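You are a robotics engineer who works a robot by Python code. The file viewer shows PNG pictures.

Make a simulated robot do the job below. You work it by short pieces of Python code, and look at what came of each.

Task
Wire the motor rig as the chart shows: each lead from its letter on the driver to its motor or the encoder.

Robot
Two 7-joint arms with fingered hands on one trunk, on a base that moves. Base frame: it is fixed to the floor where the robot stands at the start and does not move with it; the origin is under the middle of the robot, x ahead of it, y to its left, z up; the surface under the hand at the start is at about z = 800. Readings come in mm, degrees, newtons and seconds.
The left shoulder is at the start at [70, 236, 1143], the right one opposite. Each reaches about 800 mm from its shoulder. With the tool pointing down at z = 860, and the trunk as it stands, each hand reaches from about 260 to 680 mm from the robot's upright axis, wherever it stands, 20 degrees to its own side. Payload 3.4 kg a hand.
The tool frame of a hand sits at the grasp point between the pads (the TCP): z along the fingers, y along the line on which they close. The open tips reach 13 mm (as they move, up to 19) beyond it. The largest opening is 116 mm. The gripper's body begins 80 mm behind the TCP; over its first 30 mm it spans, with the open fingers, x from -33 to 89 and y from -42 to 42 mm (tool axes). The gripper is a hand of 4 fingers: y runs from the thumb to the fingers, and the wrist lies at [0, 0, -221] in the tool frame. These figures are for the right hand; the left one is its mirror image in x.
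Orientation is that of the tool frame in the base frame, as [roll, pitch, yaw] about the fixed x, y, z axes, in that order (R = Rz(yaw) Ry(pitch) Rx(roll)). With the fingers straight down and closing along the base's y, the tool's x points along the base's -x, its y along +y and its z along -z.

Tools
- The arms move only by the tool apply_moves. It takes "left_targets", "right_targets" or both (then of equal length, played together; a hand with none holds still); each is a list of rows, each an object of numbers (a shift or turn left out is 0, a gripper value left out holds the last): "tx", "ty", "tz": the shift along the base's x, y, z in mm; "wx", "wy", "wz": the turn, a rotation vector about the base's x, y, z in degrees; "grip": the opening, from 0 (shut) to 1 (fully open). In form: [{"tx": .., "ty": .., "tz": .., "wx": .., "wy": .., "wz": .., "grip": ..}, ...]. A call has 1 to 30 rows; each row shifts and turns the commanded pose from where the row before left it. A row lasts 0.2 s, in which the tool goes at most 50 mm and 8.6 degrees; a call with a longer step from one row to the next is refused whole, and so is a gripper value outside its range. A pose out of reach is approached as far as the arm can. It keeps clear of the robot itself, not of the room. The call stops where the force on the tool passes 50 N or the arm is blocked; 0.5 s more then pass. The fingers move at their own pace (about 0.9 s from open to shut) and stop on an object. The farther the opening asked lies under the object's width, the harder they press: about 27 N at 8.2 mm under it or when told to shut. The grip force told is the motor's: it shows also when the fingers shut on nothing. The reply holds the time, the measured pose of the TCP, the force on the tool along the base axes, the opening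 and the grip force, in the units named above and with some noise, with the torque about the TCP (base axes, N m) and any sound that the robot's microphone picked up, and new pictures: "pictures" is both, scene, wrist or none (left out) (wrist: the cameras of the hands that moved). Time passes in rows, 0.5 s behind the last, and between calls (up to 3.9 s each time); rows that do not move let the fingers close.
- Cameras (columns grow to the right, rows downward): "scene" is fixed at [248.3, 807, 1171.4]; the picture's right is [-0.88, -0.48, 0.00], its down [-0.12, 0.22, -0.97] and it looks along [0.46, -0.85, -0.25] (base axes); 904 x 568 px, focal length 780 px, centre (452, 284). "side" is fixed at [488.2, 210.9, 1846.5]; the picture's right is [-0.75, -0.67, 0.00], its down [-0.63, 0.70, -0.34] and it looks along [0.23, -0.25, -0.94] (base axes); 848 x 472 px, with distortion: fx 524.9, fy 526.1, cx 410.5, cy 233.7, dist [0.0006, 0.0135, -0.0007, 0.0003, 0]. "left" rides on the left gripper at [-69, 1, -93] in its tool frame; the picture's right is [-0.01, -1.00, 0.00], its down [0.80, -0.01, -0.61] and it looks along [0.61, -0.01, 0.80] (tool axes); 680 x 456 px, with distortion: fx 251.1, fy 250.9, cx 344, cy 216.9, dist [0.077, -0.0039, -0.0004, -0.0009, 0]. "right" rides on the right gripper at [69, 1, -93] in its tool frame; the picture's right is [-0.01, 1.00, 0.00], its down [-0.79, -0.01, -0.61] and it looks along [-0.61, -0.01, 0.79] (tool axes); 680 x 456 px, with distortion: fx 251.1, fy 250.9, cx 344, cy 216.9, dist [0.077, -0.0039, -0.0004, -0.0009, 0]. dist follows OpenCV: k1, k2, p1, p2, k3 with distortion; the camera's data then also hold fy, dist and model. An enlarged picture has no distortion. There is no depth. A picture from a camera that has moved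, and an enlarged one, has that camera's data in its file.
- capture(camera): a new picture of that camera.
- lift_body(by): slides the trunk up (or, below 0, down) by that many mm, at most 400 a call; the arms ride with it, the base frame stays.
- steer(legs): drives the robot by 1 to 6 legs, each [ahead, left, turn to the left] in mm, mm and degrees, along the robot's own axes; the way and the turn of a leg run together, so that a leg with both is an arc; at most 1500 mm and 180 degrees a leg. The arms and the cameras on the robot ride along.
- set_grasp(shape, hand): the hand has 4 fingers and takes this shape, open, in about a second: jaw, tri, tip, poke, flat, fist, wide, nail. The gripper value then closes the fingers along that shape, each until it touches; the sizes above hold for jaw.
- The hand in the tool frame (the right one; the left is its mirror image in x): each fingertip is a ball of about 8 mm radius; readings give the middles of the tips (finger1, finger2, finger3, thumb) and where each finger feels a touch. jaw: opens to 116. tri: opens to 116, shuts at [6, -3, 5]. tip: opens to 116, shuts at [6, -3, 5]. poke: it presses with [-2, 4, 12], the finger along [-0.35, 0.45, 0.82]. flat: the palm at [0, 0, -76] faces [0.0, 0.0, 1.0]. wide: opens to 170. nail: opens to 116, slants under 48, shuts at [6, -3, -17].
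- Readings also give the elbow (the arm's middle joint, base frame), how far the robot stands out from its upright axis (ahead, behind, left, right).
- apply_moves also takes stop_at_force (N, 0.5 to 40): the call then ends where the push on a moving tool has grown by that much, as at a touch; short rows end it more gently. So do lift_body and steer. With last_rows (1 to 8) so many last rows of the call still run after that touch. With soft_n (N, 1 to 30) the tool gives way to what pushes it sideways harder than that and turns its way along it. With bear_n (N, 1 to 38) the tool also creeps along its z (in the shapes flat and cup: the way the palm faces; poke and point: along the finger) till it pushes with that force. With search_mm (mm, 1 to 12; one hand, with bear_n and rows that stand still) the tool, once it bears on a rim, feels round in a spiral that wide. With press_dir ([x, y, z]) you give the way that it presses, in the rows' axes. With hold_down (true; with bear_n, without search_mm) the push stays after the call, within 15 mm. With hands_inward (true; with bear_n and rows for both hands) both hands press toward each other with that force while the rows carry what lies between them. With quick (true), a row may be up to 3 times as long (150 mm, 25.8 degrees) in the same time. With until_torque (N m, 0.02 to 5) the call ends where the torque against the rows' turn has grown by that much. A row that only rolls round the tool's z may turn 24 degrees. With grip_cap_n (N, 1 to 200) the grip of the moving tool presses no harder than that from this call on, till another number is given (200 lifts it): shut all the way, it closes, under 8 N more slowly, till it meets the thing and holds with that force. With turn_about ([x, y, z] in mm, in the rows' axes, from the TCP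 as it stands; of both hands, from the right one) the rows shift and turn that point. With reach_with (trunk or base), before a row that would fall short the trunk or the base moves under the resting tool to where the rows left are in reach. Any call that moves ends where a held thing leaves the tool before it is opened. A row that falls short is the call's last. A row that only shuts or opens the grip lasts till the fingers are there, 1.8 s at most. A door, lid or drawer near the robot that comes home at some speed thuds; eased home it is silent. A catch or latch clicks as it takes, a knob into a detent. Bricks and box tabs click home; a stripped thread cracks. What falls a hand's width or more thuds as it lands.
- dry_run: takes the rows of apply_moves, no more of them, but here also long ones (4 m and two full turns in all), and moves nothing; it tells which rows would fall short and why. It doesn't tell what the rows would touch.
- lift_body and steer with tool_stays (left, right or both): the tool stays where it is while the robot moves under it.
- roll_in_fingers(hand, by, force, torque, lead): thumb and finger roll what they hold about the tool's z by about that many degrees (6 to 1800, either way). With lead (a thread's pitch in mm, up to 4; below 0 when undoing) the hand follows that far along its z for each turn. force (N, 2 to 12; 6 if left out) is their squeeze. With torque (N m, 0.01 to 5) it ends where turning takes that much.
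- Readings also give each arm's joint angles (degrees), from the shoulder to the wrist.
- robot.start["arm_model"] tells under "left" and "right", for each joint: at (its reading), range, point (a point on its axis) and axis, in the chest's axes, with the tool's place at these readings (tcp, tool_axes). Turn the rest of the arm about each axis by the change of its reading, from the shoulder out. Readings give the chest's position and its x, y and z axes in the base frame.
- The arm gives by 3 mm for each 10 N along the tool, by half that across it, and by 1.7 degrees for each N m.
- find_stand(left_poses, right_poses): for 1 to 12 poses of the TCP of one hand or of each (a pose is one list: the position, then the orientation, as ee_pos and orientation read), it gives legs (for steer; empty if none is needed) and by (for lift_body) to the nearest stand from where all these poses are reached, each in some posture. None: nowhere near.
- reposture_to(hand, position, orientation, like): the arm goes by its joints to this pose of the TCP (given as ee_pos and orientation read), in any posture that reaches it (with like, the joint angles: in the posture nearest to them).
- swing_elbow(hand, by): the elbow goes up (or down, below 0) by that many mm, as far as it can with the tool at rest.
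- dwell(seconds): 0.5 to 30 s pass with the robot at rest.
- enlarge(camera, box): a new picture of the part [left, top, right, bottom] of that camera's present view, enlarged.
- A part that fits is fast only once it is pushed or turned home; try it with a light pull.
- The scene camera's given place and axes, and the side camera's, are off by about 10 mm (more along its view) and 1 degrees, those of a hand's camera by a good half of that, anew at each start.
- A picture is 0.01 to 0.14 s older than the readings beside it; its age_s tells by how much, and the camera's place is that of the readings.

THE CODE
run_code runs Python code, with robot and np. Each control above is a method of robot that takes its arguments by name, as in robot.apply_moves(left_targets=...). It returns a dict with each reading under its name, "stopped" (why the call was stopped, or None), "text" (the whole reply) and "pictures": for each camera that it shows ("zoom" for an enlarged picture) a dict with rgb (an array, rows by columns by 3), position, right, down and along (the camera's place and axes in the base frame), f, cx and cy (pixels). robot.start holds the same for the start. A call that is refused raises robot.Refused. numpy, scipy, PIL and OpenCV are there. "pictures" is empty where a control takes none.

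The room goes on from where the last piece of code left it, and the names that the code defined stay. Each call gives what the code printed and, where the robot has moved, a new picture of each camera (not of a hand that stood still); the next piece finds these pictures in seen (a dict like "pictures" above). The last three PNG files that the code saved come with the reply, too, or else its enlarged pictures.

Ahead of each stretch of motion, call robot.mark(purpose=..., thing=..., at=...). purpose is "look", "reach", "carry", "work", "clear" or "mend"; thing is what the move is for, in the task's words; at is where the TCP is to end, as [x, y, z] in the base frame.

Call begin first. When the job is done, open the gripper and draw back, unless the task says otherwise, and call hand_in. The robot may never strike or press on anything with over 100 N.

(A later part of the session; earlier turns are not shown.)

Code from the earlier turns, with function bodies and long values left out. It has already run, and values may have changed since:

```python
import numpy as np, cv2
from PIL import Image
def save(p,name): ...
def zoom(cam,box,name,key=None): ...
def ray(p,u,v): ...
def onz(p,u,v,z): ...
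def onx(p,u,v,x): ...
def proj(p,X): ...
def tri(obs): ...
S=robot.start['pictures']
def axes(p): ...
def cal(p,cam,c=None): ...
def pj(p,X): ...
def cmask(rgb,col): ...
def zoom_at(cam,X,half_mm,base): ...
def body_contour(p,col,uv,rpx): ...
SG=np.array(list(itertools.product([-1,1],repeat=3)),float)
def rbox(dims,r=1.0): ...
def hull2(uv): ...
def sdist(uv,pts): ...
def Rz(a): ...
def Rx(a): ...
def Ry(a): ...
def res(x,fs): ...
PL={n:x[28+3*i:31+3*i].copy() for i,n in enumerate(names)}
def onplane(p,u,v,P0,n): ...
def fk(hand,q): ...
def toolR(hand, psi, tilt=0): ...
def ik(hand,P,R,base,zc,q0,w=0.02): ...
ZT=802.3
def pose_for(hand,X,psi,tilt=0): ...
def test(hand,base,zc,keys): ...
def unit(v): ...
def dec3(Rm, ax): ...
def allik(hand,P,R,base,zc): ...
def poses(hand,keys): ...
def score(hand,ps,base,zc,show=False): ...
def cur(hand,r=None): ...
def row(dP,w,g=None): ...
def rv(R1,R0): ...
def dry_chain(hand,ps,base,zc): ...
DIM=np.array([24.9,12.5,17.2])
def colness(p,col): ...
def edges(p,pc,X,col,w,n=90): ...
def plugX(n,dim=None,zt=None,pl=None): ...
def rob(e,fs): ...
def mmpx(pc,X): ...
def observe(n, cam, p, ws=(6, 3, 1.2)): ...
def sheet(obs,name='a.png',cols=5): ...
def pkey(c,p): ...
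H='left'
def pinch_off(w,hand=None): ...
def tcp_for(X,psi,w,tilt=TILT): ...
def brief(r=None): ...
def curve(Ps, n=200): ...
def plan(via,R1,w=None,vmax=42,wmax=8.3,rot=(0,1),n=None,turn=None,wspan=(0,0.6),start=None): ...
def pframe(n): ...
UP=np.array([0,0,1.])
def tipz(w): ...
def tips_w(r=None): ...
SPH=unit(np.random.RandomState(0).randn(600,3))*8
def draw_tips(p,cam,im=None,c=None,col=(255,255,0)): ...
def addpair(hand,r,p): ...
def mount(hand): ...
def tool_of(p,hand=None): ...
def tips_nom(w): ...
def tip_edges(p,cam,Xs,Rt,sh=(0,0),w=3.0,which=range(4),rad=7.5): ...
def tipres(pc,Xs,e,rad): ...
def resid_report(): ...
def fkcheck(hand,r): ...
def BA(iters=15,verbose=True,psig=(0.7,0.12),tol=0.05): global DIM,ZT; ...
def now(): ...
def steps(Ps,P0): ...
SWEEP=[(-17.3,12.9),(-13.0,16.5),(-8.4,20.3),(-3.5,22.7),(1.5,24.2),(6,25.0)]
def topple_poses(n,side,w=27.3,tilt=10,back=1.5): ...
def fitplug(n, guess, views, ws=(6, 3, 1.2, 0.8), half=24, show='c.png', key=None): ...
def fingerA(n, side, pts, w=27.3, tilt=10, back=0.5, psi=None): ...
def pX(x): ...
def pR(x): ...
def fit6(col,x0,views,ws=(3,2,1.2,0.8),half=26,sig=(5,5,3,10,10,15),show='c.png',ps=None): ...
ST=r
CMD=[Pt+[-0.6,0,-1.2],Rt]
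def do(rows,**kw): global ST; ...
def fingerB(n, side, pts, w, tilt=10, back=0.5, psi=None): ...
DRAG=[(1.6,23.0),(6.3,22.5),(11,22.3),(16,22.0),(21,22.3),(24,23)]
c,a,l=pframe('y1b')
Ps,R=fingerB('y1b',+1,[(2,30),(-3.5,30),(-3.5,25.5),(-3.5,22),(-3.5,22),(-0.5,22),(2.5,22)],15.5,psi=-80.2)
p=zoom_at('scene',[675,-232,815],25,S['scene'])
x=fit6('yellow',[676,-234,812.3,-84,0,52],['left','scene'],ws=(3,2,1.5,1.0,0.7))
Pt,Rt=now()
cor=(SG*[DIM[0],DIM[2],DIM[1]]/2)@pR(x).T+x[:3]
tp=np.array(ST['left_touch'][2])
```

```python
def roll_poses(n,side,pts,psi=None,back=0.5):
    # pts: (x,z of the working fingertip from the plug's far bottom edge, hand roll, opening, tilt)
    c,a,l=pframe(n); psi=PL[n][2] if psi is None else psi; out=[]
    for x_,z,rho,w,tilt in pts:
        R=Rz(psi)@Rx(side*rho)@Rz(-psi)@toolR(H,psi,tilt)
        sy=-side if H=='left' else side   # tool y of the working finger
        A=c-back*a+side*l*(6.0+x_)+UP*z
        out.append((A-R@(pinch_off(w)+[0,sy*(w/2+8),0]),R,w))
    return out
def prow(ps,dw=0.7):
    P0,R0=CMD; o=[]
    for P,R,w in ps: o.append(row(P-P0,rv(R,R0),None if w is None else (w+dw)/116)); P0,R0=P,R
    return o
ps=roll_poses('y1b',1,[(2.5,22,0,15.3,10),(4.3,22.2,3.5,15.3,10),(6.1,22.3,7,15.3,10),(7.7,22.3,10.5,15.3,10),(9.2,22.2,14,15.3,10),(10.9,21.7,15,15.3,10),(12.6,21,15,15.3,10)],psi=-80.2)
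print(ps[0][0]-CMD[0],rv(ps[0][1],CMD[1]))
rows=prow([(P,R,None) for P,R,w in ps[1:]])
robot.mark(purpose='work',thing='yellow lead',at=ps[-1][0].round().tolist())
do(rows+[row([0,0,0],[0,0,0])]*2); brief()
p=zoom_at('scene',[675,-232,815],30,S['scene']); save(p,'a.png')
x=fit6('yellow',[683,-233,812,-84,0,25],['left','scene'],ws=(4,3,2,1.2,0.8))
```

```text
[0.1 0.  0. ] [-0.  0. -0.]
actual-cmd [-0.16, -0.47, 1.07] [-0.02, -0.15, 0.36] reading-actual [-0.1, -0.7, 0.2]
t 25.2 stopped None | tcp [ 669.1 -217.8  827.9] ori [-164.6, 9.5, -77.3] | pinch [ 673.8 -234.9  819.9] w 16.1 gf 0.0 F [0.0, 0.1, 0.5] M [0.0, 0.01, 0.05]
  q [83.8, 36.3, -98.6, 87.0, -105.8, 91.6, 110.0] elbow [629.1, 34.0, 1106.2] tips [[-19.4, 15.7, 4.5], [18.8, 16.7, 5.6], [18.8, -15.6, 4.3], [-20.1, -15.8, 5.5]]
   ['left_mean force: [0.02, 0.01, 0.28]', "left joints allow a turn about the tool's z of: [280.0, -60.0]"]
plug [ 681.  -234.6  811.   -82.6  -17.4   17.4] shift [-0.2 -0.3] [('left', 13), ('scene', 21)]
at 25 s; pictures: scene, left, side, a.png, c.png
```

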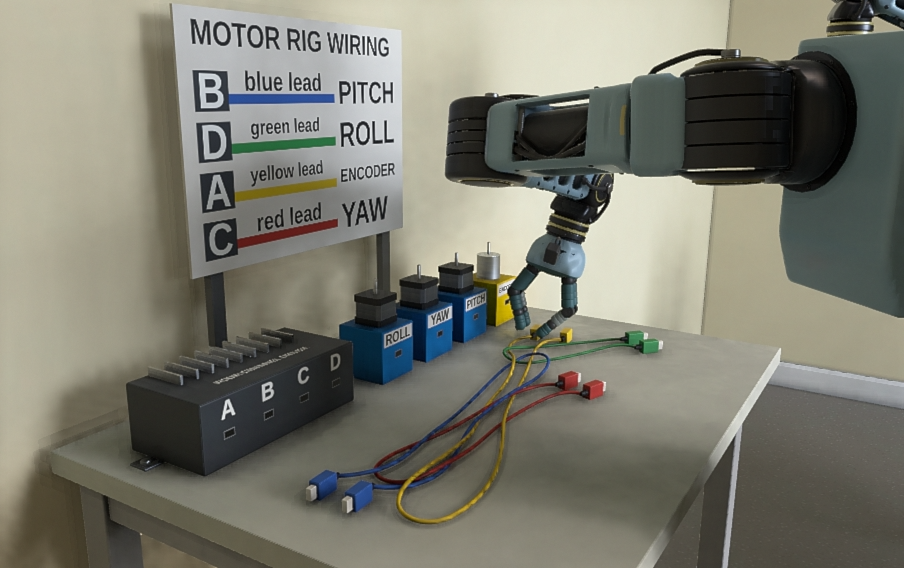

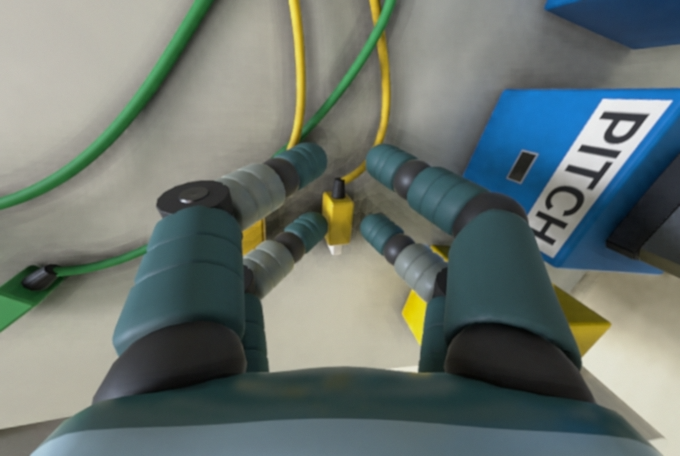

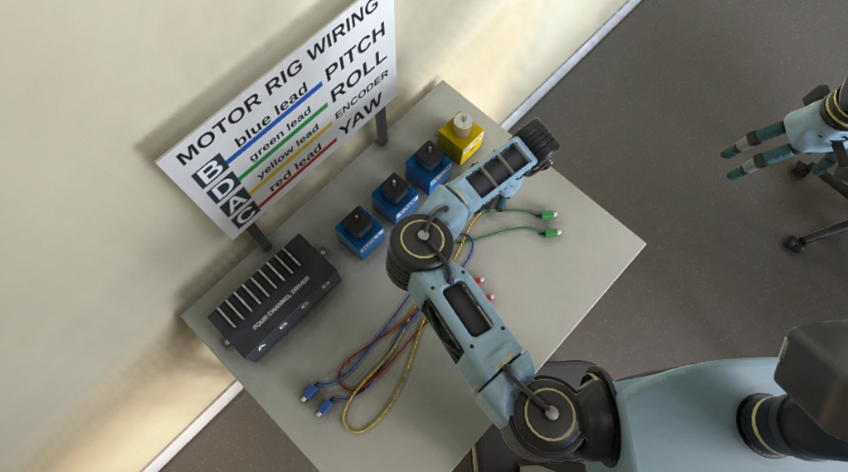

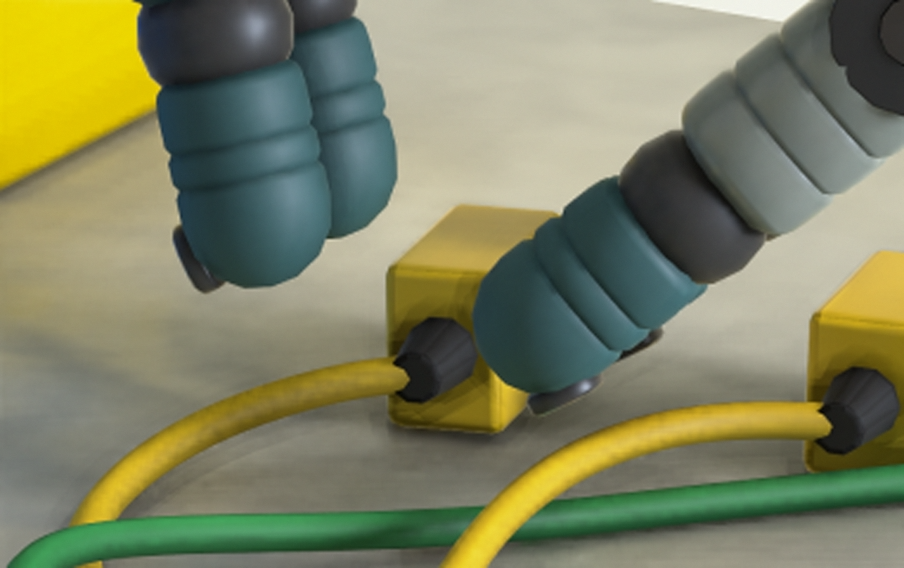

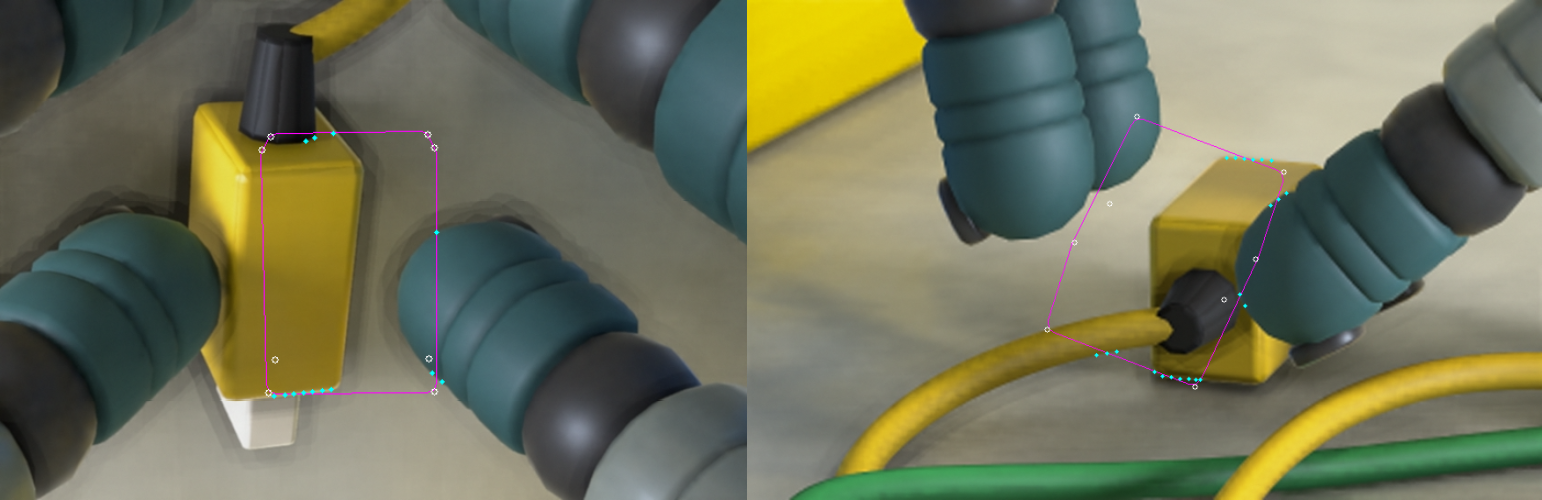

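```python
ob=fitplug('y1c',[672.5,-233.5,-84],['left','scene'],ws=(3,2,1.2,0.8),show=None)
c,a,l=pframe('y1c'); Pt,Rt=now(); print([[round(float((t-c)@v),1) for v in (a,l,UP)] for t in tips_nom(15.5)@Rt.T+Pt])
WR=11.0
ROLL=[(2.1,25.5,10,WR,8),(2.0,23.2,10,WR,8),(2.0,21.2,11,WR,8),(4.4,20.4,12.5,WR,8),(6.8,19.5,14,WR,8),(8.6,18.7,16,WR,8),(10.7,17.3,16,WR,8),(13.3,15,11.8,WR,7),(15.8,12.3,6,WR,6),(18,10,1.5,WR,5),(19.5,9.5,0,WR,5)]
ps=roll_poses('y1c',1,[(8,28,13,13,9),(2.1,29,10,WR,8),(2.1,27.5,10,WR,8)]+ROLL,back=2)
robot.mark(purpose='work',thing='yellow lead',at=ps[-1][0].round().tolist())
do(prow(ps)+[row([0,0,0],[0,0,0])]*2); brief()
p=zoom_at('scene',[685,-232,812],30,S['scene']); save(p,'a.png')
p=zoom('left',[280,150,420,270],'b.png')
```

```text
y1c [ 672.4 -234.   -83.5] [('left', 71, 0.1), ('scene', 61, 0.23)]
[[-35.8, -17.2, 20.4], [1.4, -13.2, 14.0], [-0.5, 17.2, 22.2], [-37.7, 13.1, 28.6]]
actual-cmd [-0.59, 0.15, 4.3] [-0.41, 0.1, 0.12] reading-actual [-1.5, 0.5, -0.8]
t 29.0 stopped None | tcp [ 679.9 -211.6  821.3] ori [179.9, 4.6, -83.3] | pinch [ 681.5 -229.7  814.6] w 11.9 gf 0.1 F [-0.7, -0.7, 9.6] M [-0.17, 0.09, -0.05]
  q [80.4, 43.2, -92.8, 82.7, -95.4, 84.3, 92.6] elbow [632.4, 65.9, 1101.6] tips [[-19.1, 14.1, 3.8], [18.4, 14.7, 5.0], [18.8, -13.7, 5.4], [-18.4, -13.4, 4.4]]
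   ['left_mean force: [-0.76, -0.51, 8.55]', 'left_touch: [-, [19.3, 12.1, 8.6], [19.0, -9.1, 8.5], -]', "left joints allow a turn about the tool's z of: [260.0, -80.0]"]
at 29 s; pictures: scene, left, side, a.png, b.png
```

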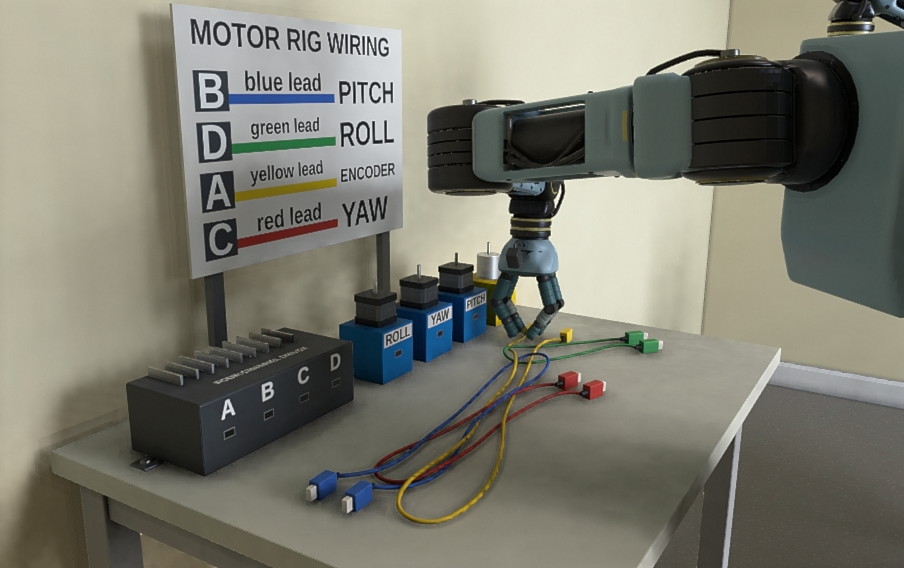

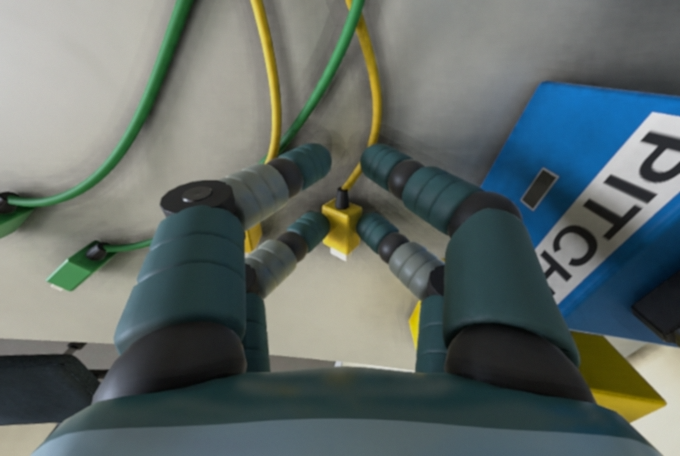

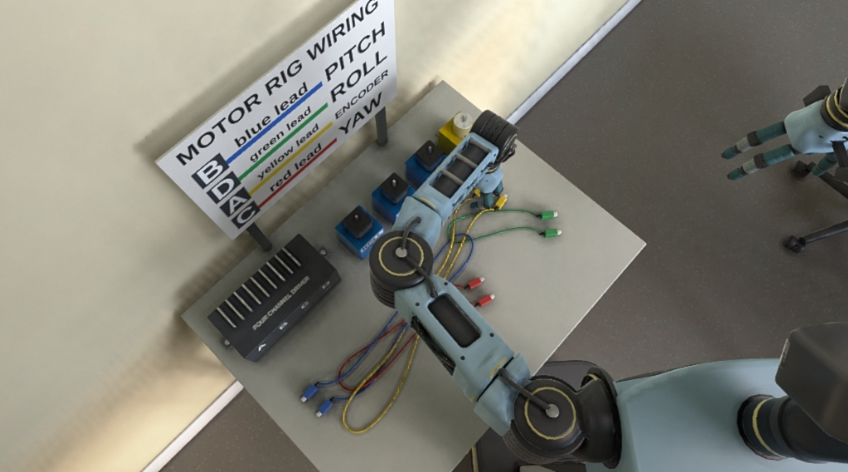

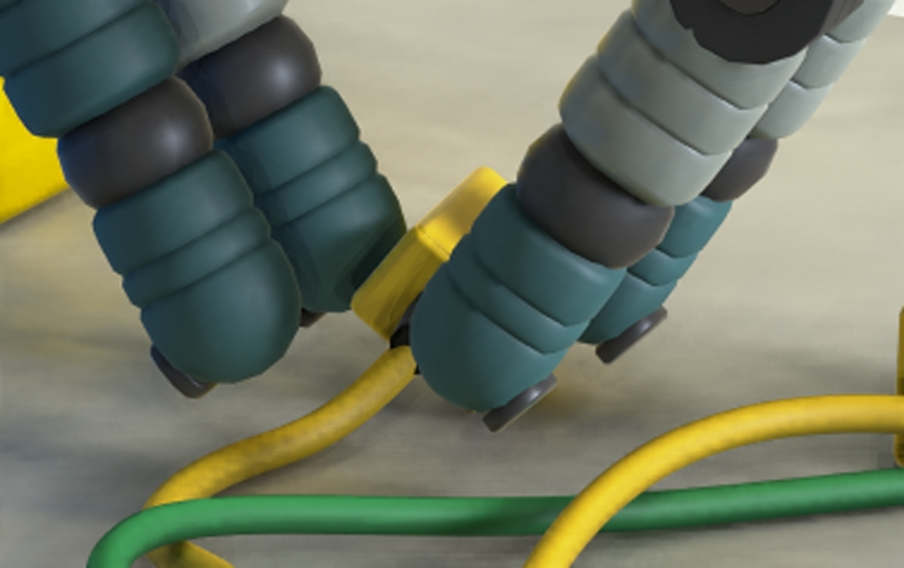

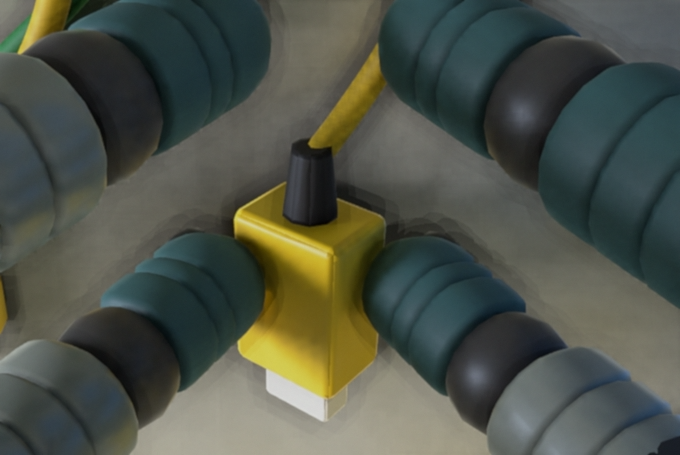

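```python
x=fit6('yellow',[681,-233,812,-84,0,32],['left','scene'],ws=(3,2,1.5,1.0,0.7))
Pt,Rt=now(); R0=Rz(x[3]); o=np.array([x[0],x[1],ZT])
cor=(SG[:4]*[0,DIM[2],DIM[1]]/2)@pR(x).T+x[:3]; print('corners',((cor-o)@R0).round(1).tolist())
for i in (1,2): print('touch',(Pt+Rt@np.array(ST['left_touch'][i])-o)@R0,'ball',(Pt+Rt@np.array(ST['left_fingertips'][i])-o)@R0)
p=zoom_at('left',x[:3],20,seen['left']); im=np.array(p['rgb']).astype(np.uint8).copy(); pc=cal(p,'left')
for t in np.array(ST['left_fingertips'])@Rt.T+Pt: cv2.polylines(im,[hull2(pj(pc,t+SPH*7.5/8))[0].round().astype(np.int32)],True,(255,0,0),1)
Image.fromarray(im).resize((1360,910)).save('a.png')
```

```text
plug [ 682.1 -232.4  813.   -83.    -0.2   37. ] shift [0.3 0.7] [('left', 62), ('scene', 20)]
corners [[0.0, -3.1, 1.0], [0.0, -10.8, 11.2], [-0.0, 10.8, 11.5], [-0.0, 3.1, 21.7]]
touch [ -1.7 -10.4  10.4] ball [ -2.4 -13.   14.1]
touch [-1.9 10.8 10.5] ball [-1.8 15.4 13.6]
at 29 s; pictures: c.png, a.png
```

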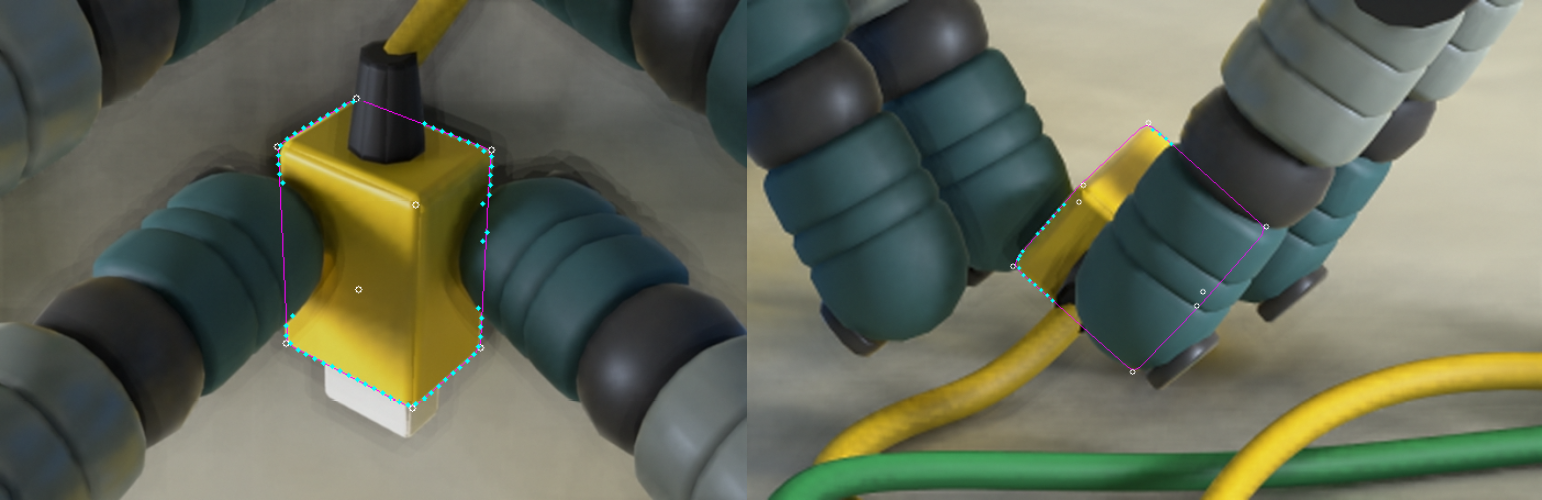

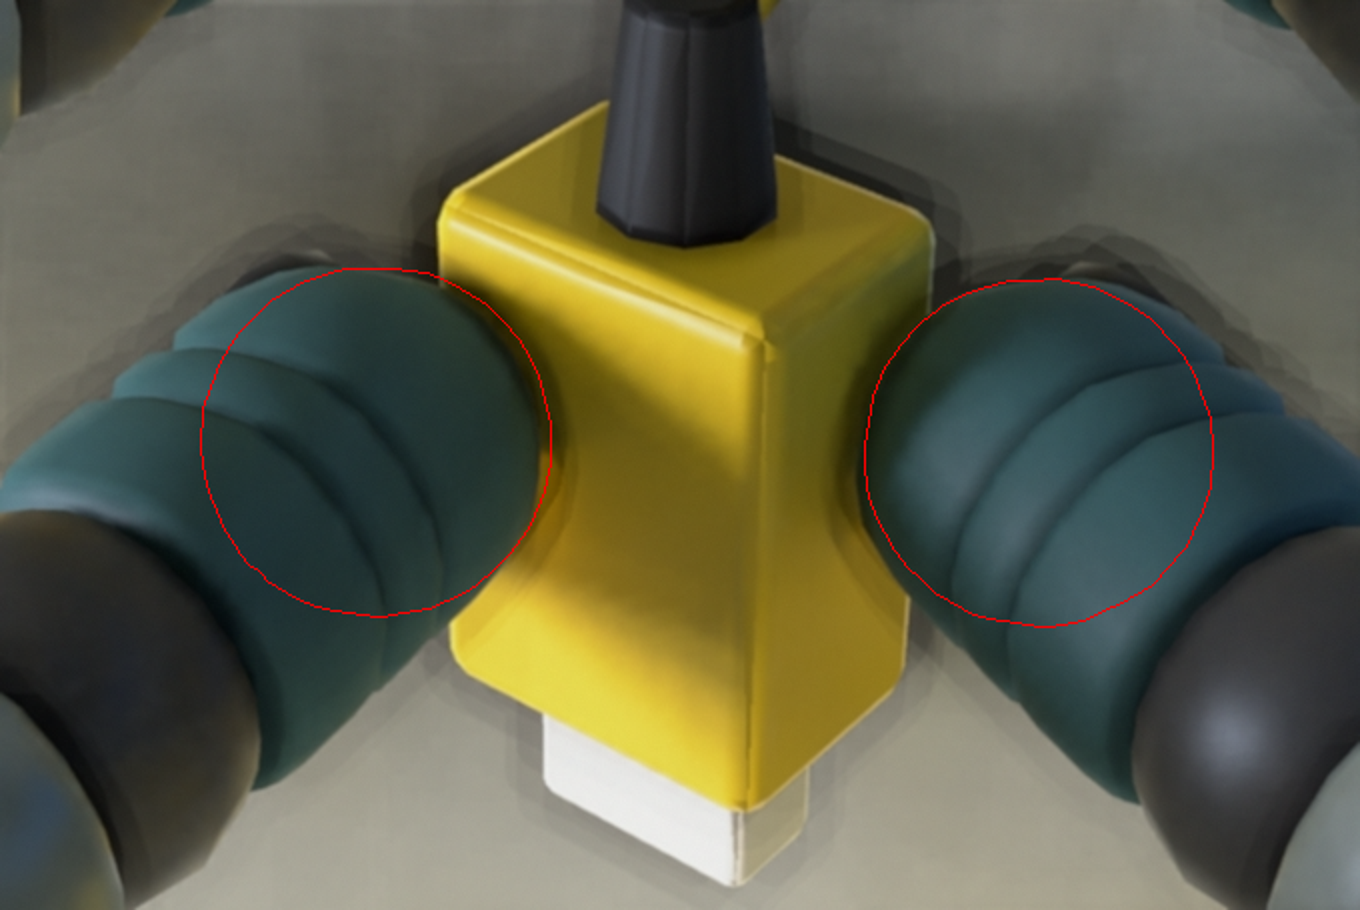

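```python
ps=roll_poses('y1c',1,[(19.8,9.0,-5,12,5),(20.1,8.5,-10,14,5),(20.1,8.5,-7,16.5,5),(20.1,8.8,-3,17,5),(20.1,9.3,0,17,5),(19.0,9.5,0,13,5),(17.5,9.8,0,9,5)],back=2)
robot.mark(purpose='work',thing='yellow lead',at=ps[-1][0].round().tolist())
do(prow(ps)+[row([0,0,0],[0,0,0])]*3); brief()
p=zoom_at('scene',[685,-232,812],30,S['scene']); save(p,'a.png')
x=fit6('yellow',[682,-232.5,811,-83,0,22],['left','scene'],ws=(3,2,1.5,1.0,0.7))
```

```text
actual-cmd [0.6, 1.21, 0.45] [-0.22, 0.23, 0.11] reading-actual [0.2, -0.0, -0.4]
t 32.4 stopped None | tcp [ 681.8 -211.2  818.2] ori [179.6, 4.7, -83.4] | pinch [ 683.6 -229.8  813.7] w 12.6 gf 8.6 F [0.4, 0.6, -0.3] M [-0.04, 0.03, -0.01]
  q [80.1, 43.2, -92.8, 82.8, -95.6, 84.3, 92.6] elbow [631.9, 68.3, 1101.6] tips [[-19.2, 5.5, 1.0], [19.3, 13.3, 3.1], [18.7, -12.6, 2.8], [-19.2, -7.7, 2.2]]
   ['left_mean force: [0.08, 0.11, -0.2]', 'left_touch: [-, [18.4, 6.9, 4.3], [19.4, -6.2, 2.0], -]', "left joints allow a turn about the tool's z of: [260.0, -80.0]"]
plug [ 680.6 -230.7  815.1  -83.3   -8.8   22.1] shift [-0.2  0.2] [('left', 31), ('scene', 16)]
at 32 s; pictures: scene, side, a.png, c.png
```

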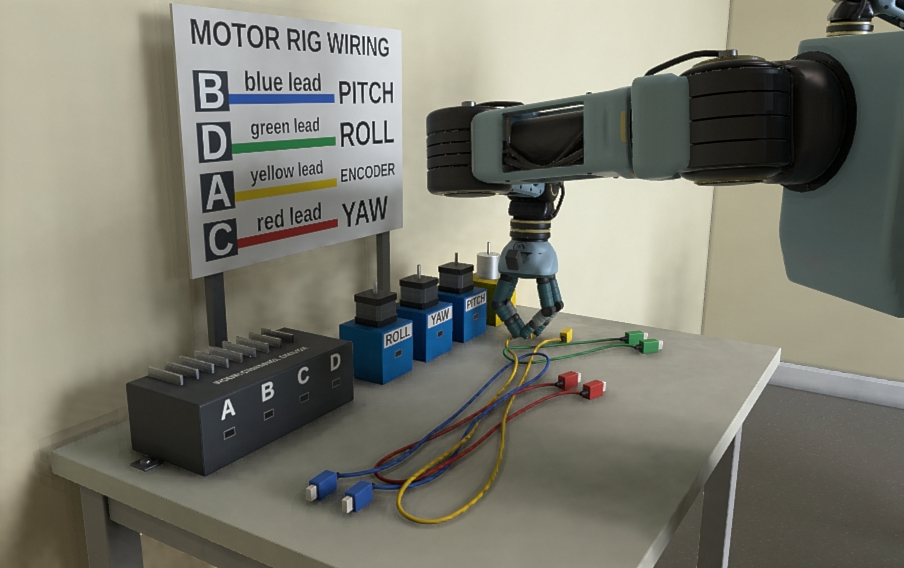

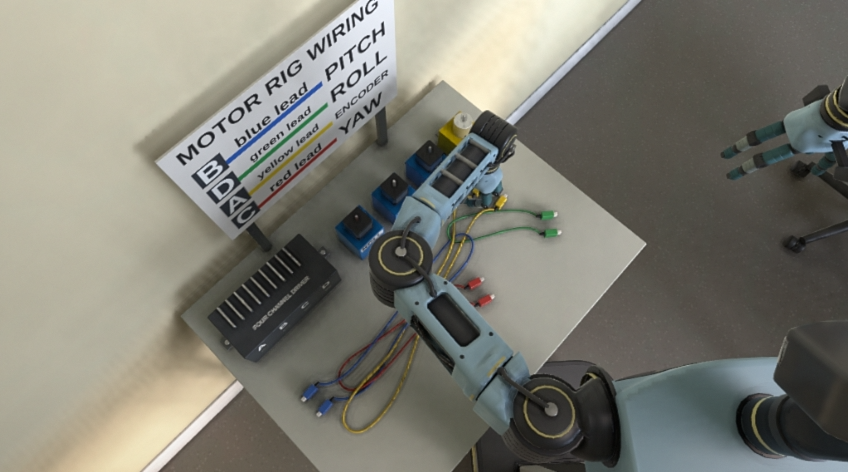

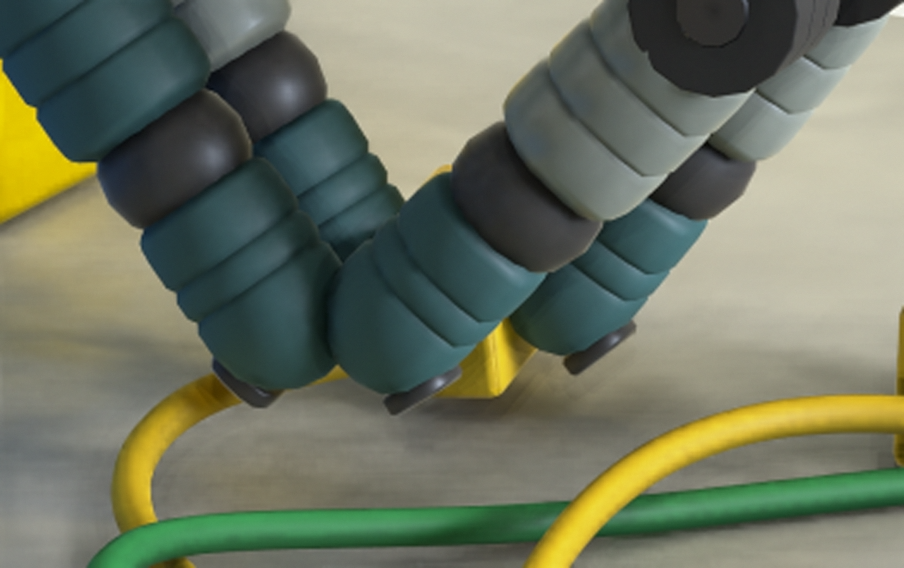

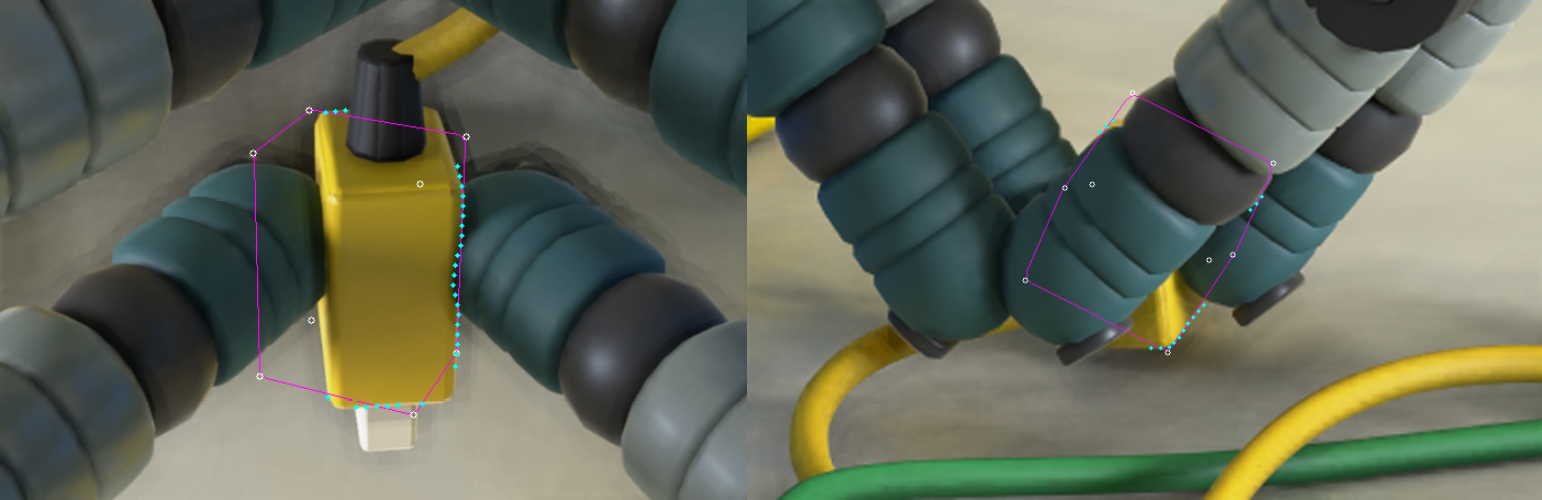

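```python
import os,time
print(os.cpu_count())
HX,HZ=6.39,8.735
# spheres of one finger: (outward, up, radius, is nail)
FS=np.array([[0,0,8,0],[4.4,6.7,8,0],[0.9,-9.3,0.8,1],[4.2,-7.1,0.8,1],[7.5,-4.9,0.8,1]],np.float32)
def sim(par,traj,T,dt=1e-3,rec=None):
    # traj(t)-> Ax,Az,rho(deg, + = second finger low),w,squeeze ; all arrays or scalars
    f=np.float32; g=lambda k:np.asarray(par[k],f); N=len(par['mu_f'])
    m=np.full(N,4e-5,f); I=m*55; W=g('W'); kt=g('T90')/(np.pi/2); kp=g('kp'); rc=g('rc')
    x=np.full(N,-HX,f); z=np.full(N,HZ,f); th=np.zeros(N,f); vx=np.zeros(N,f); vz=vx.copy(); om=vx.copy()
    d=np.zeros((2,2,N),f); h=np.zeros((2,N),f); sp=np.zeros((2,len(FS),N),f); st=np.zeros((4,N),f); sn=np.zeros((2,N),f)
    C=np.array([[85**2+43**2,-(14*85+27*43)],[-(14*85+27*43),14**2+27**2]])/2780.; K=np.linalg.inv(C+np.eye(2)*0.03).astype(f); Kf=g('kf')
    Dm=np.linalg.inv(0.03*K+np.eye(2)*0.008+K*dt).astype(f)
    sg=np.array([1,-1],f)[:,None]; nail=FS[:,3][None,:,None]>0
    mu=np.where(nail,g('mu_n'),g('mu_f')).astype(f); kk=np.where(nail,kp*g('kn'),kp).astype(f); kk[:,1]*=0.5
    rad=np.where(nail,0.8,g('r'))+rc; rad=rad.astype(f); mut=g('mu_t'); dec=np.exp(-dt/g('tau')).astype(f)
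    cx=np.array([1,-1,-1,1],f)[:,None]*(HX-rc); cz=np.array([-1,-1,1,1],f)[:,None]*(HZ-rc); prev=None; out=[]; fmax=np.zeros(N,f)
    for i in range(int(T/dt)):
        if i%10==0:
            a0=[np.broadcast_to(np.asarray(v,f),(N,)) for v in traj(i*dt)]; a1=[np.broadcast_to(np.asarray(v,f),(N,)) for v in traj((i+10)*dt)]
        u=f((i%10)/10); Ax,Az,rho,w,sq=[p+(q-p)*u for p,q in zip(a0,a1)]; rho=rho*f(np.pi/180); cr,sr=np.cos(rho),np.sin(rho)
        bx=Ax+g('ex')+h[0]+np.stack([0*w,-(w+16)*cr]); bz=Az+g('ez')+h[1]+np.stack([0*w,-(w+16)*sr])
        lo=sg[:,None]*(FS[:,0][None,:,None]+d[:,0][:,None]); up=FS[:,1][None,:,None]+d[:,1][:,None]
        px=bx[:,None]+lo*cr-up*sr; pz=bz[:,None]+lo*sr+up*cr
        if prev is None: prev=(px,pz,rho)
        ux=(px-prev[0])/f(dt); uz=(pz-prev[1])/f(dt); wb=(rho-prev[2])/f(dt); prev=(px,pz,rho)
        c,s=np.cos(th),np.sin(th); rx=px-x; rz=pz-z; lx=rx*c-rz*s; lz=rx*s+rz*c
        qx=np.abs(lx)-(HX-rc); qz=np.abs(lz)-(HZ-rc); ox=np.maximum(qx,0); oz=np.maximum(qz,0); do_=np.sqrt(ox*ox+oz*oz); ins=do_<1e-5
        dist=np.where(ins,np.maximum(qx,qz),do_); nx=np.where(ins,qx>qz,ox/(do_+f(1e-6)))*np.sign(lx); nz=np.where(ins,qx<=qz,oz/(do_+f(1e-6)))*np.sign(lz)
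        Nx=nx*c+nz*s; Nz=-nx*s+nz*c; pen=np.maximum(rad-dist,0); arm=dist-rc+pen*f(0.5)*0
        ex_=rx-Nx*arm; ez_=rz-Nz*arm
        Vx=vx+om*ez_; Vz=vz-om*ex_
        fn=np.maximum(kk*pen*(1-f(0.004)*-(Vx*Nx+Vz*Nz)/(pen+f(0.5))),0)
        vt=(ux+wb*Nz*arm-Vx)*Nz-(uz-wb*Nx*arm-Vz)*Nx
        sp=np.clip(sp*dec+vt*f(dt)*kk,-mu*fn,mu*fn)
        fx=-fn*Nx+sp*Nz; fz=-fn*Nz-sp*Nx
        Fx=fx.sum((0,1)); Fz=fz.sum((0,1))-W; M=(ez_*fx-ex_*fz).sum((0,1))
        tx=cx*c+cz*s; tz=-cx*s+cz*c-rc; pt=np.maximum(-(z+tz),0); ft=np.maximum(f(6)*pt-np.where(pt>0,f(0.004)*(vz-om*tx),0),0)
        st=np.clip(st*dec-(vx+om*tz)*f(dt*5),-mut*ft,mut*ft)
        Fx=Fx+st.sum(0)-f(0.002)*(x+HX); Fz=Fz+ft.sum(0); M=M+(tz*st-tx*ft).sum(0)-kt*th
        vx=(vx+Fx/m*f(dt))*f(0.97); vz=(vz+Fz/m*f(dt))*f(0.97); om=(om+M/I*f(dt))*f(0.97); x=x+vx*f(dt); z=z+vz*f(dt); th=th+om*f(dt)
        gx=-fx.sum(1); gz=-fz.sum(1); nt=np.maximum(-(pz[:,2:].min(1)-f(0.8)),0)*f(4)
        sn=np.clip(sn-ux[:,2]*f(dt*3),-mut*nt,mut*nt); gx=gx+sn; gz=gz+nt
        Go=sg*(gx*cr+gz*sr)-sq; Gu=-gx*sr+gz*cr
        ro=Go-Kf*(K[0,0]*d[:,0]+K[0,1]*d[:,1])*(1+0*sq); ru=Gu-Kf*(K[1,0]*d[:,0]+K[1,1]*d[:,1])
        d[:,0]+=f(dt)*(Dm[0,0]*ro+Dm[0,1]*ru); d[:,1]+=f(dt)*(Dm[1,0]*ro+Dm[1,1]*ru)
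        GX,GZ=gx.sum(0),gz.sum(0); h[0]+=(GX*f(0.2)-h[0])*f(dt/0.05); h[1]+=(GZ*g('ca')-h[1])*f(dt/0.05); fmax=np.maximum(fmax,GZ)
        if rec is not None and any(abs(t-(i+1)*dt)<dt/2 for t in rec):
            out.append(dict(t=(i+1)*dt,x=x+HX,z=z.copy(),th=np.degrees(th),Fx=GX,Fz=GZ,dA=d[0,0].copy(),dB=d[1,0].copy(),h=h[1].copy(),Ax=px[0,0].copy(),Az=pz[0,0].copy(),Bx=px[1,0].copy(),Bz=pz[1,0].copy(),fmax=fmax.copy(),fn=fn.sum(1)))
    return out
def prior(N,seed=0):
    r=np.random.RandomState(seed); U=lambda a,b:r.uniform(a,b,N); LU=lambda a,b:np.exp(r.uniform(np.log(a),np.log(b),N))
    W=LU(0.06,0.4)
    return dict(W=W,T90=np.minimum(W*LU(7,80),40),kp=LU(1.2,5),rc=U(0.05,1.5),kf=LU(0.7,1.6),mu_f=U(0.5,1.6),mu_n=U(0.3,1.4),mu_t=U(0.35,1.1),kn=U(0.6,1.5),r=U(7,8),tau=LU(0.1,10),ex=np.zeros(N),ez=np.zeros(N),ca=U(0.3,0.5))
def rowtraj(rows,dur=0.2):
    A=np.array(rows,float)
    def tr(t):
        k=min(t/dur,len(A)-1-1e-9); i=int(k); return A[i]+(A[i+1]-A[i])*(k-i)
    return tr
E34=[(-3.9,29,0,15.5,0),(-3.9,25.5,0,15.5,0),(-3.9,22,0,15.5,0),(-3.9,22,0,15.5,0),(-0.9,22,0,15.5,0),(2.1,22,0,15.5,0)]+[(2.1,22,0,15.5,0)]*4+[(x_-.4,z_,r_,15.5,0) for x_,z_,r_ in [(4.3,22.2,3.5),(6.1,22.3,7),(7.7,22.3,10.5),(9.2,22.2,14),(10.9,21.7,15),(12.6,21,15),(12.6,21,15)]]
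par=prior(300); t=time.time(); o=sim(par,rowtraj(E34),3.2,rec=[1.8,3.2]); print(time.time()-t)
for q in o: print({k:np.percentile(v,[5,25,50,75,95]).round(1).tolist() for k,v in q.items() if k in('x','th','Fx','Fz','dA','h')})
```

```text
2
4.283616304397583
{'x': [0.3, 0.6, 1.4, 2.4, 3.1], 'th': [2.6, 3.7, 9.0, 16.0, 25.2], 'Fx': [-0.3, -0.1, 0.1, 0.7, 1.4], 'Fz': [3.1, 3.8, 4.3, 4.8, 5.6], 'dA': [-5.2, -4.6, -3.0, -1.1, 0.7], 'h': [1.3, 1.5, 1.7, 1.9, 2.2]}
{'x': [1.2, 8.0, 9.7, 10.3, 11.1], 'th': [0.2, 53.2, 58.4, 62.1, 67.4], 'Fx': [-0.2, 0.2, 0.5, 0.7, 1.0], 'Fz': [0.0, 0.7, 1.3, 1.7, 2.3], 'dA': [0.0, 0.8, 1.6, 2.4, 3.4], 'h': [0.0, 0.3, 0.5, 0.7, 0.9]}
at 32 s; pictures: none, as the robot has not moved
```

```python
def prior(N,seed=0):
    r=np.random.RandomState(seed); U=lambda a,b:r.uniform(a,b,N); LU=lambda a,b:np.exp(r.uniform(np.log(a),np.log(b),N))
    W=LU(0.06,0.4)
    return dict(W=W,T90=np.minimum(W*LU(7,120),40),kp=LU(1.2,5),rc=U(0.05,1.5),kf=LU(0.6,1.8),mu_f=U(0.5,1.6),mu_n=U(0.3,1.4),mu_t=U(0.3,1.1),kn=U(0.6,1.5),r=U(6.5,8),tau=LU(0.1,10),ex=U(0,3.5),ez=U(-1.5,1),ca=U(0.25,0.5))
sub=lambda p,i:{k:v[i] for k,v in p.items()}
def summ(p): print({k:np.percentile(v,[10,50,90]).round(2).tolist() for k,v in p.items()})
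par=prior(5000,1); t=time.time(); o=sim(par,rowtraj(E34),3.2,rec=[1.8,3.2]); print(time.time()-t)
a,b=o
ok3=(abs(a['th']-35)<6)&(abs(a['x']-5.8)<1.5)&(a['Fz']>3.3)
ok4=(b['th']<5)&(abs(b['x']-1.4)<2)
print(ok3.sum(),ok4.sum(),(ok3&ok4).sum()); summ(sub(par,ok3)); print({k:np.percentile(a[k][ok3],[10,50,90]).round(1).tolist() for k in('Fx','Fz','dA','h')})
if (ok3&ok4).sum(): summ(sub(par,ok3&ok4))
par3=sub(par,ok3); ok4_3=ok4[ok3]
```

```text
18.43657088279724
173 1228 17
{'W': [0.07, 0.13, 0.31], 'T90': [1.01, 3.21, 9.65], 'kp': [2.19, 3.73, 4.79], 'rc': [0.24, 0.78, 1.4], 'kf': [0.82, 1.16, 1.65], 'mu_f': [0.58, 1.03, 1.52], 'mu_n': [0.44, 0.85, 1.31], 'mu_t': [0.53, 0.81, 1.06], 'kn': [0.89, 1.23, 1.45], 'r': [6.61, 7.17, 7.75], 'tau': [0.34, 1.19, 5.75], 'ex': [0.66, 1.37, 2.0], 'ez': [-1.2, -0.31, 0.53], 'ca': [0.28, 0.39, 0.47]}
{'Fx': [1.7, 2.0, 2.8], 'Fz': [3.5, 4.2, 5.7], 'dA': [2.0, 2.7, 3.9], 'h': [1.2, 1.7, 2.2]}
{'W': [0.07, 0.19, 0.38], 'T90': [4.83, 7.84, 14.19], 'kp': [2.6, 3.73, 4.86], 'rc': [0.26, 0.67, 1.32], 'kf': [1.08, 1.29, 1.72], 'mu_f': [0.54, 0.62, 1.05], 'mu_n': [0.38, 1.03, 1.34], 'mu_t': [0.49, 0.82, 1.09], 'kn': [1.09, 1.33, 1.45], 'r': [6.55, 7.09, 7.5], 'tau': [0.54, 1.16, 4.61], 'ex': [0.85, 1.37, 1.91], 'ez': [-1.18, -0.47, 0.54], 'ca': [0.29, 0.34, 0.46]}
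at 32 s; pictures: none, as the robot has not moved
```

```python
sh=lambda L:[(r[0]-0.39,)+tuple(r[1:]) for r in L]
E1=[(s_-6.39+43.3,z_,0,27.3,0) for s_,z_ in SWEEP+SWEEP[-1:]*2]
E2=sh([(-3,30,0,15.2,0),(-3,26.5,0,15.2,0),(-3,23,0,15.2,0),(-3,23,0,15.2,0)]+[(x_,z_,0,15.2,0) for x_,z_ in DRAG+DRAG[-1:]*2])
E56=sh([(2.1,27.5,10,11,0)]+[(x_,z_,r_,w_,0) for x_,z_,r_,w_,_ in ROLL+ROLL[-1:]*3]+[(19.8,9,-5,12,0),(20.1,8.5,-10,14,0),(20.1,8.5,-7,16.5,0),(20.1,8.8,-3,17,0),(20.1,9.3,0,17,0),(19,9.5,0,13,0),(17.5,9.8,0,9,2),(17.5,9.8,0,9,4),(17.5,9.8,0,9,4)])
BND=dict(W=(0.05,0.5,1),T90=(0.5,45,1),kp=(1.0,5,1),rc=(0.05,2.0,0),kf=(0.6,2.0,1),mu_f=(0.4,1.6,0),mu_n=(0.2,1.5,0),mu_t=(0.3,1.1,0),kn=(0.6,1.5,0),r=(6.0,8,0),tau=(0.05,10,1),ca=(0.25,0.5,0),
 ex1=(-1,1,0),ez1=(-2,0,0),ex2=(0,2.5,0),ez2=(-1.6,1,0),ex3=(0,2.5,0),ez3=(-1.2,1,0),ex5=(-1.2,2.5,0),ez5=(-1,1,0))
KEYS=list(BND)
def decode(U):
    p={}
    for j,k in enumerate(KEYS):
        a,b,lg=BND[k]; p[k]=np.exp(np.log(a)+U[:,j]*np.log(b/a)) if lg else a+U[:,j]*(b-a)
    return p
def evalU(U):
    p=decode(U); N=len(U); cat=lambda ks:{k:np.concatenate([p[k+e] if k in('ex','ez') else p[k] for e in ks]) for k in list(p)[:12]+['ex','ez']}
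    def multi(Es):
        trs=[rowtraj(E) for E in Es]
        return lambda t:np.repeat(np.array([tr(t) for tr in trs]),N,0).T
    o=sim(cat('12'),multi([E1,E2]),2.2,rec=[2.2])[0]; e1={k:v[:N] for k,v in o.items()}; e2={k:v[N:] for k,v in o.items()}
    o=sim(cat('35'),multi([E34,E56]),4.6,rec=[1.8,2.8,3.4,4.6]); g=lambda q,j:{k:v[j*N:(j+1)*N] for k,v in q.items() if k not in('t','fn')} if 1 else 0
    e3,e4,e5,e6=g(o[0],0),g(o[2],0),g(o[1],1),g(o[3],1)
    cap=lambda v:np.log1p(v*v)
    parts=dict(e1=cap(e1['th']/6)+cap((e1['x']-12)/2.5),e2=cap(e2['th']/6)+cap((e2['x']-9.2)/3),
      e3=cap((e3['th']-35)/4)+cap((e3['x']-5.8)/1)+cap((e3['Fz']-5)/1)+cap((e3['dA']-3.3)/1),e4=cap(e4['th']/6)+cap((e4['x']-1.4)/2),
      e5=cap((e5['th']-53)/4)+cap((e5['x']-9.7)/1.5)+cap((e5['Fz']-9)/1.5)+cap((e5['dA']-0.5)/1.2),e6=cap(e6['th']/10))
    return np.nan_to_num(sum(parts.values()),nan=99),parts
def sim2(par,traj,T,**k):
    return sim(par,traj,T,**k)
_sim=sim
def sim(par,traj,T,dt=1e-3,rec=None):
    return [{k:v for k,v in q.items() if k not in('t','fn')} for q in _sim(par,traj,T,dt,rec)]
rs=np.random.RandomState(3); POP=rs.rand(1500,len(KEYS)); t=time.time(); SC,parts=evalU(POP); print(time.time()-t,np.sort(SC)[[0,10,100]])
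def smc(n,keep=120,N=1200):
    global POP,SC
    for it in range(n):
        i=np.argsort(SC)[:keep]; E=POP[i]; ES=SC[i]
        U=E[rs.randint(keep,size=N)]+0.35*(E[rs.randint(keep,size=N)]-E[rs.randint(keep,size=N)])+0.02*rs.randn(N,len(KEYS))
        U=1-abs(1-abs(U)); s,_=evalU(U); POP=np.vstack([E,U]); SC=np.r_[ES,s]; print(np.sort(SC)[[0,10,100]].round(1))
smc(3); summ(decode(POP[np.argsort(SC)[:100]]))
```

```text
28.35451364517212 [ 8.8 15.7 21.7]
[ 7.3 11.7 16.8]
[ 4.4  9.1 13.9]
[ 4.4  7.8 11.3]
{'W': [0.06, 0.17, 0.35], 'T90': [9.12, 16.68, 29.35], 'kp': [3.02, 4.07, 4.84], 'rc': [0.14, 0.61, 1.75], 'kf': [1.11, 1.6, 1.94], 'mu_f': [0.57, 1.05, 1.41], 'mu_n': [0.32, 0.62, 1.29], 'mu_t': [0.34, 0.51, 1.05], 'kn': [1.03, 1.35, 1.46], 'r': [6.17, 6.69, 7.39], 'tau': [0.33, 2.04, 7.57], 'ca': [0.28, 0.36, 0.46], 'ex1': [-0.8, -0.04, 0.76], 'ez1': [-1.78, -1.05, -0.25], 'ex2': [0.19, 1.2, 2.31], 'ez2': [-1.49, -0.89, 0.75], 'ex3': [0.42, 1.34, 2.02], 'ez3': [-1.02, -0.5, 0.43], 'ex5': [-0.15, 0.76, 1.61], 'ez5': [-0.68, -0.03, 0.82]}
at 32 s; pictures: none, as the robot has not moved
```

```python
smc(5); best=POP[np.argsort(SC)[:100]]; summ(decode(best)); s,parts=evalU(best); print({k:np.percentile(v,[10,50,90]).round(1).tolist() for k,v in parts.items()})
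```

```text
[2.3 6.1 9.5]
[2.3 4.7 7.8]
[2.3 3.8 6.3]
[2.3 3.2 4.9]
[2.3 2.8 4.1]
{'W': [0.09, 0.17, 0.35], 'T90': [9.99, 18.58, 29.45], 'kp': [3.73, 4.32, 4.86], 'rc': [0.08, 0.23, 0.67], 'kf': [1.34, 1.63, 1.84], 'mu_f': [0.8, 1.1, 1.35], 'mu_n': [0.25, 0.67, 1.33], 'mu_t': [0.49, 0.53, 0.59], 'kn': [1.27, 1.4, 1.48], 'r': [6.21, 6.54, 6.96], 'tau': [0.6, 2.98, 7.64], 'ca': [0.27, 0.34, 0.4], 'ex1': [-0.9, -0.44, 0.04], 'ez1': [-1.53, -0.84, -0.29], 'ex2': [0.19, 1.58, 2.26], 'ez2': [-1.36, -0.43, 0.58], 'ex3': [1.21, 1.67, 2.3], 'ez3': [-1.05, -0.34, 0.11], 'ex5': [0.21, 1.11, 1.5], 'ez5': [-0.4, 0.37, 0.74]}
{'e1': [0.0, 0.2, 0.8], 'e2': [0.0, 0.4, 0.8], 'e3': [0.5, 1.0, 2.1], 'e4': [0.1, 0.5, 0.8], 'e5': [0.5, 1.1, 1.7], 'e6': [0.0, 0.0, 0.0]}
at 32 s; pictures: none, as the robot has not moved
```

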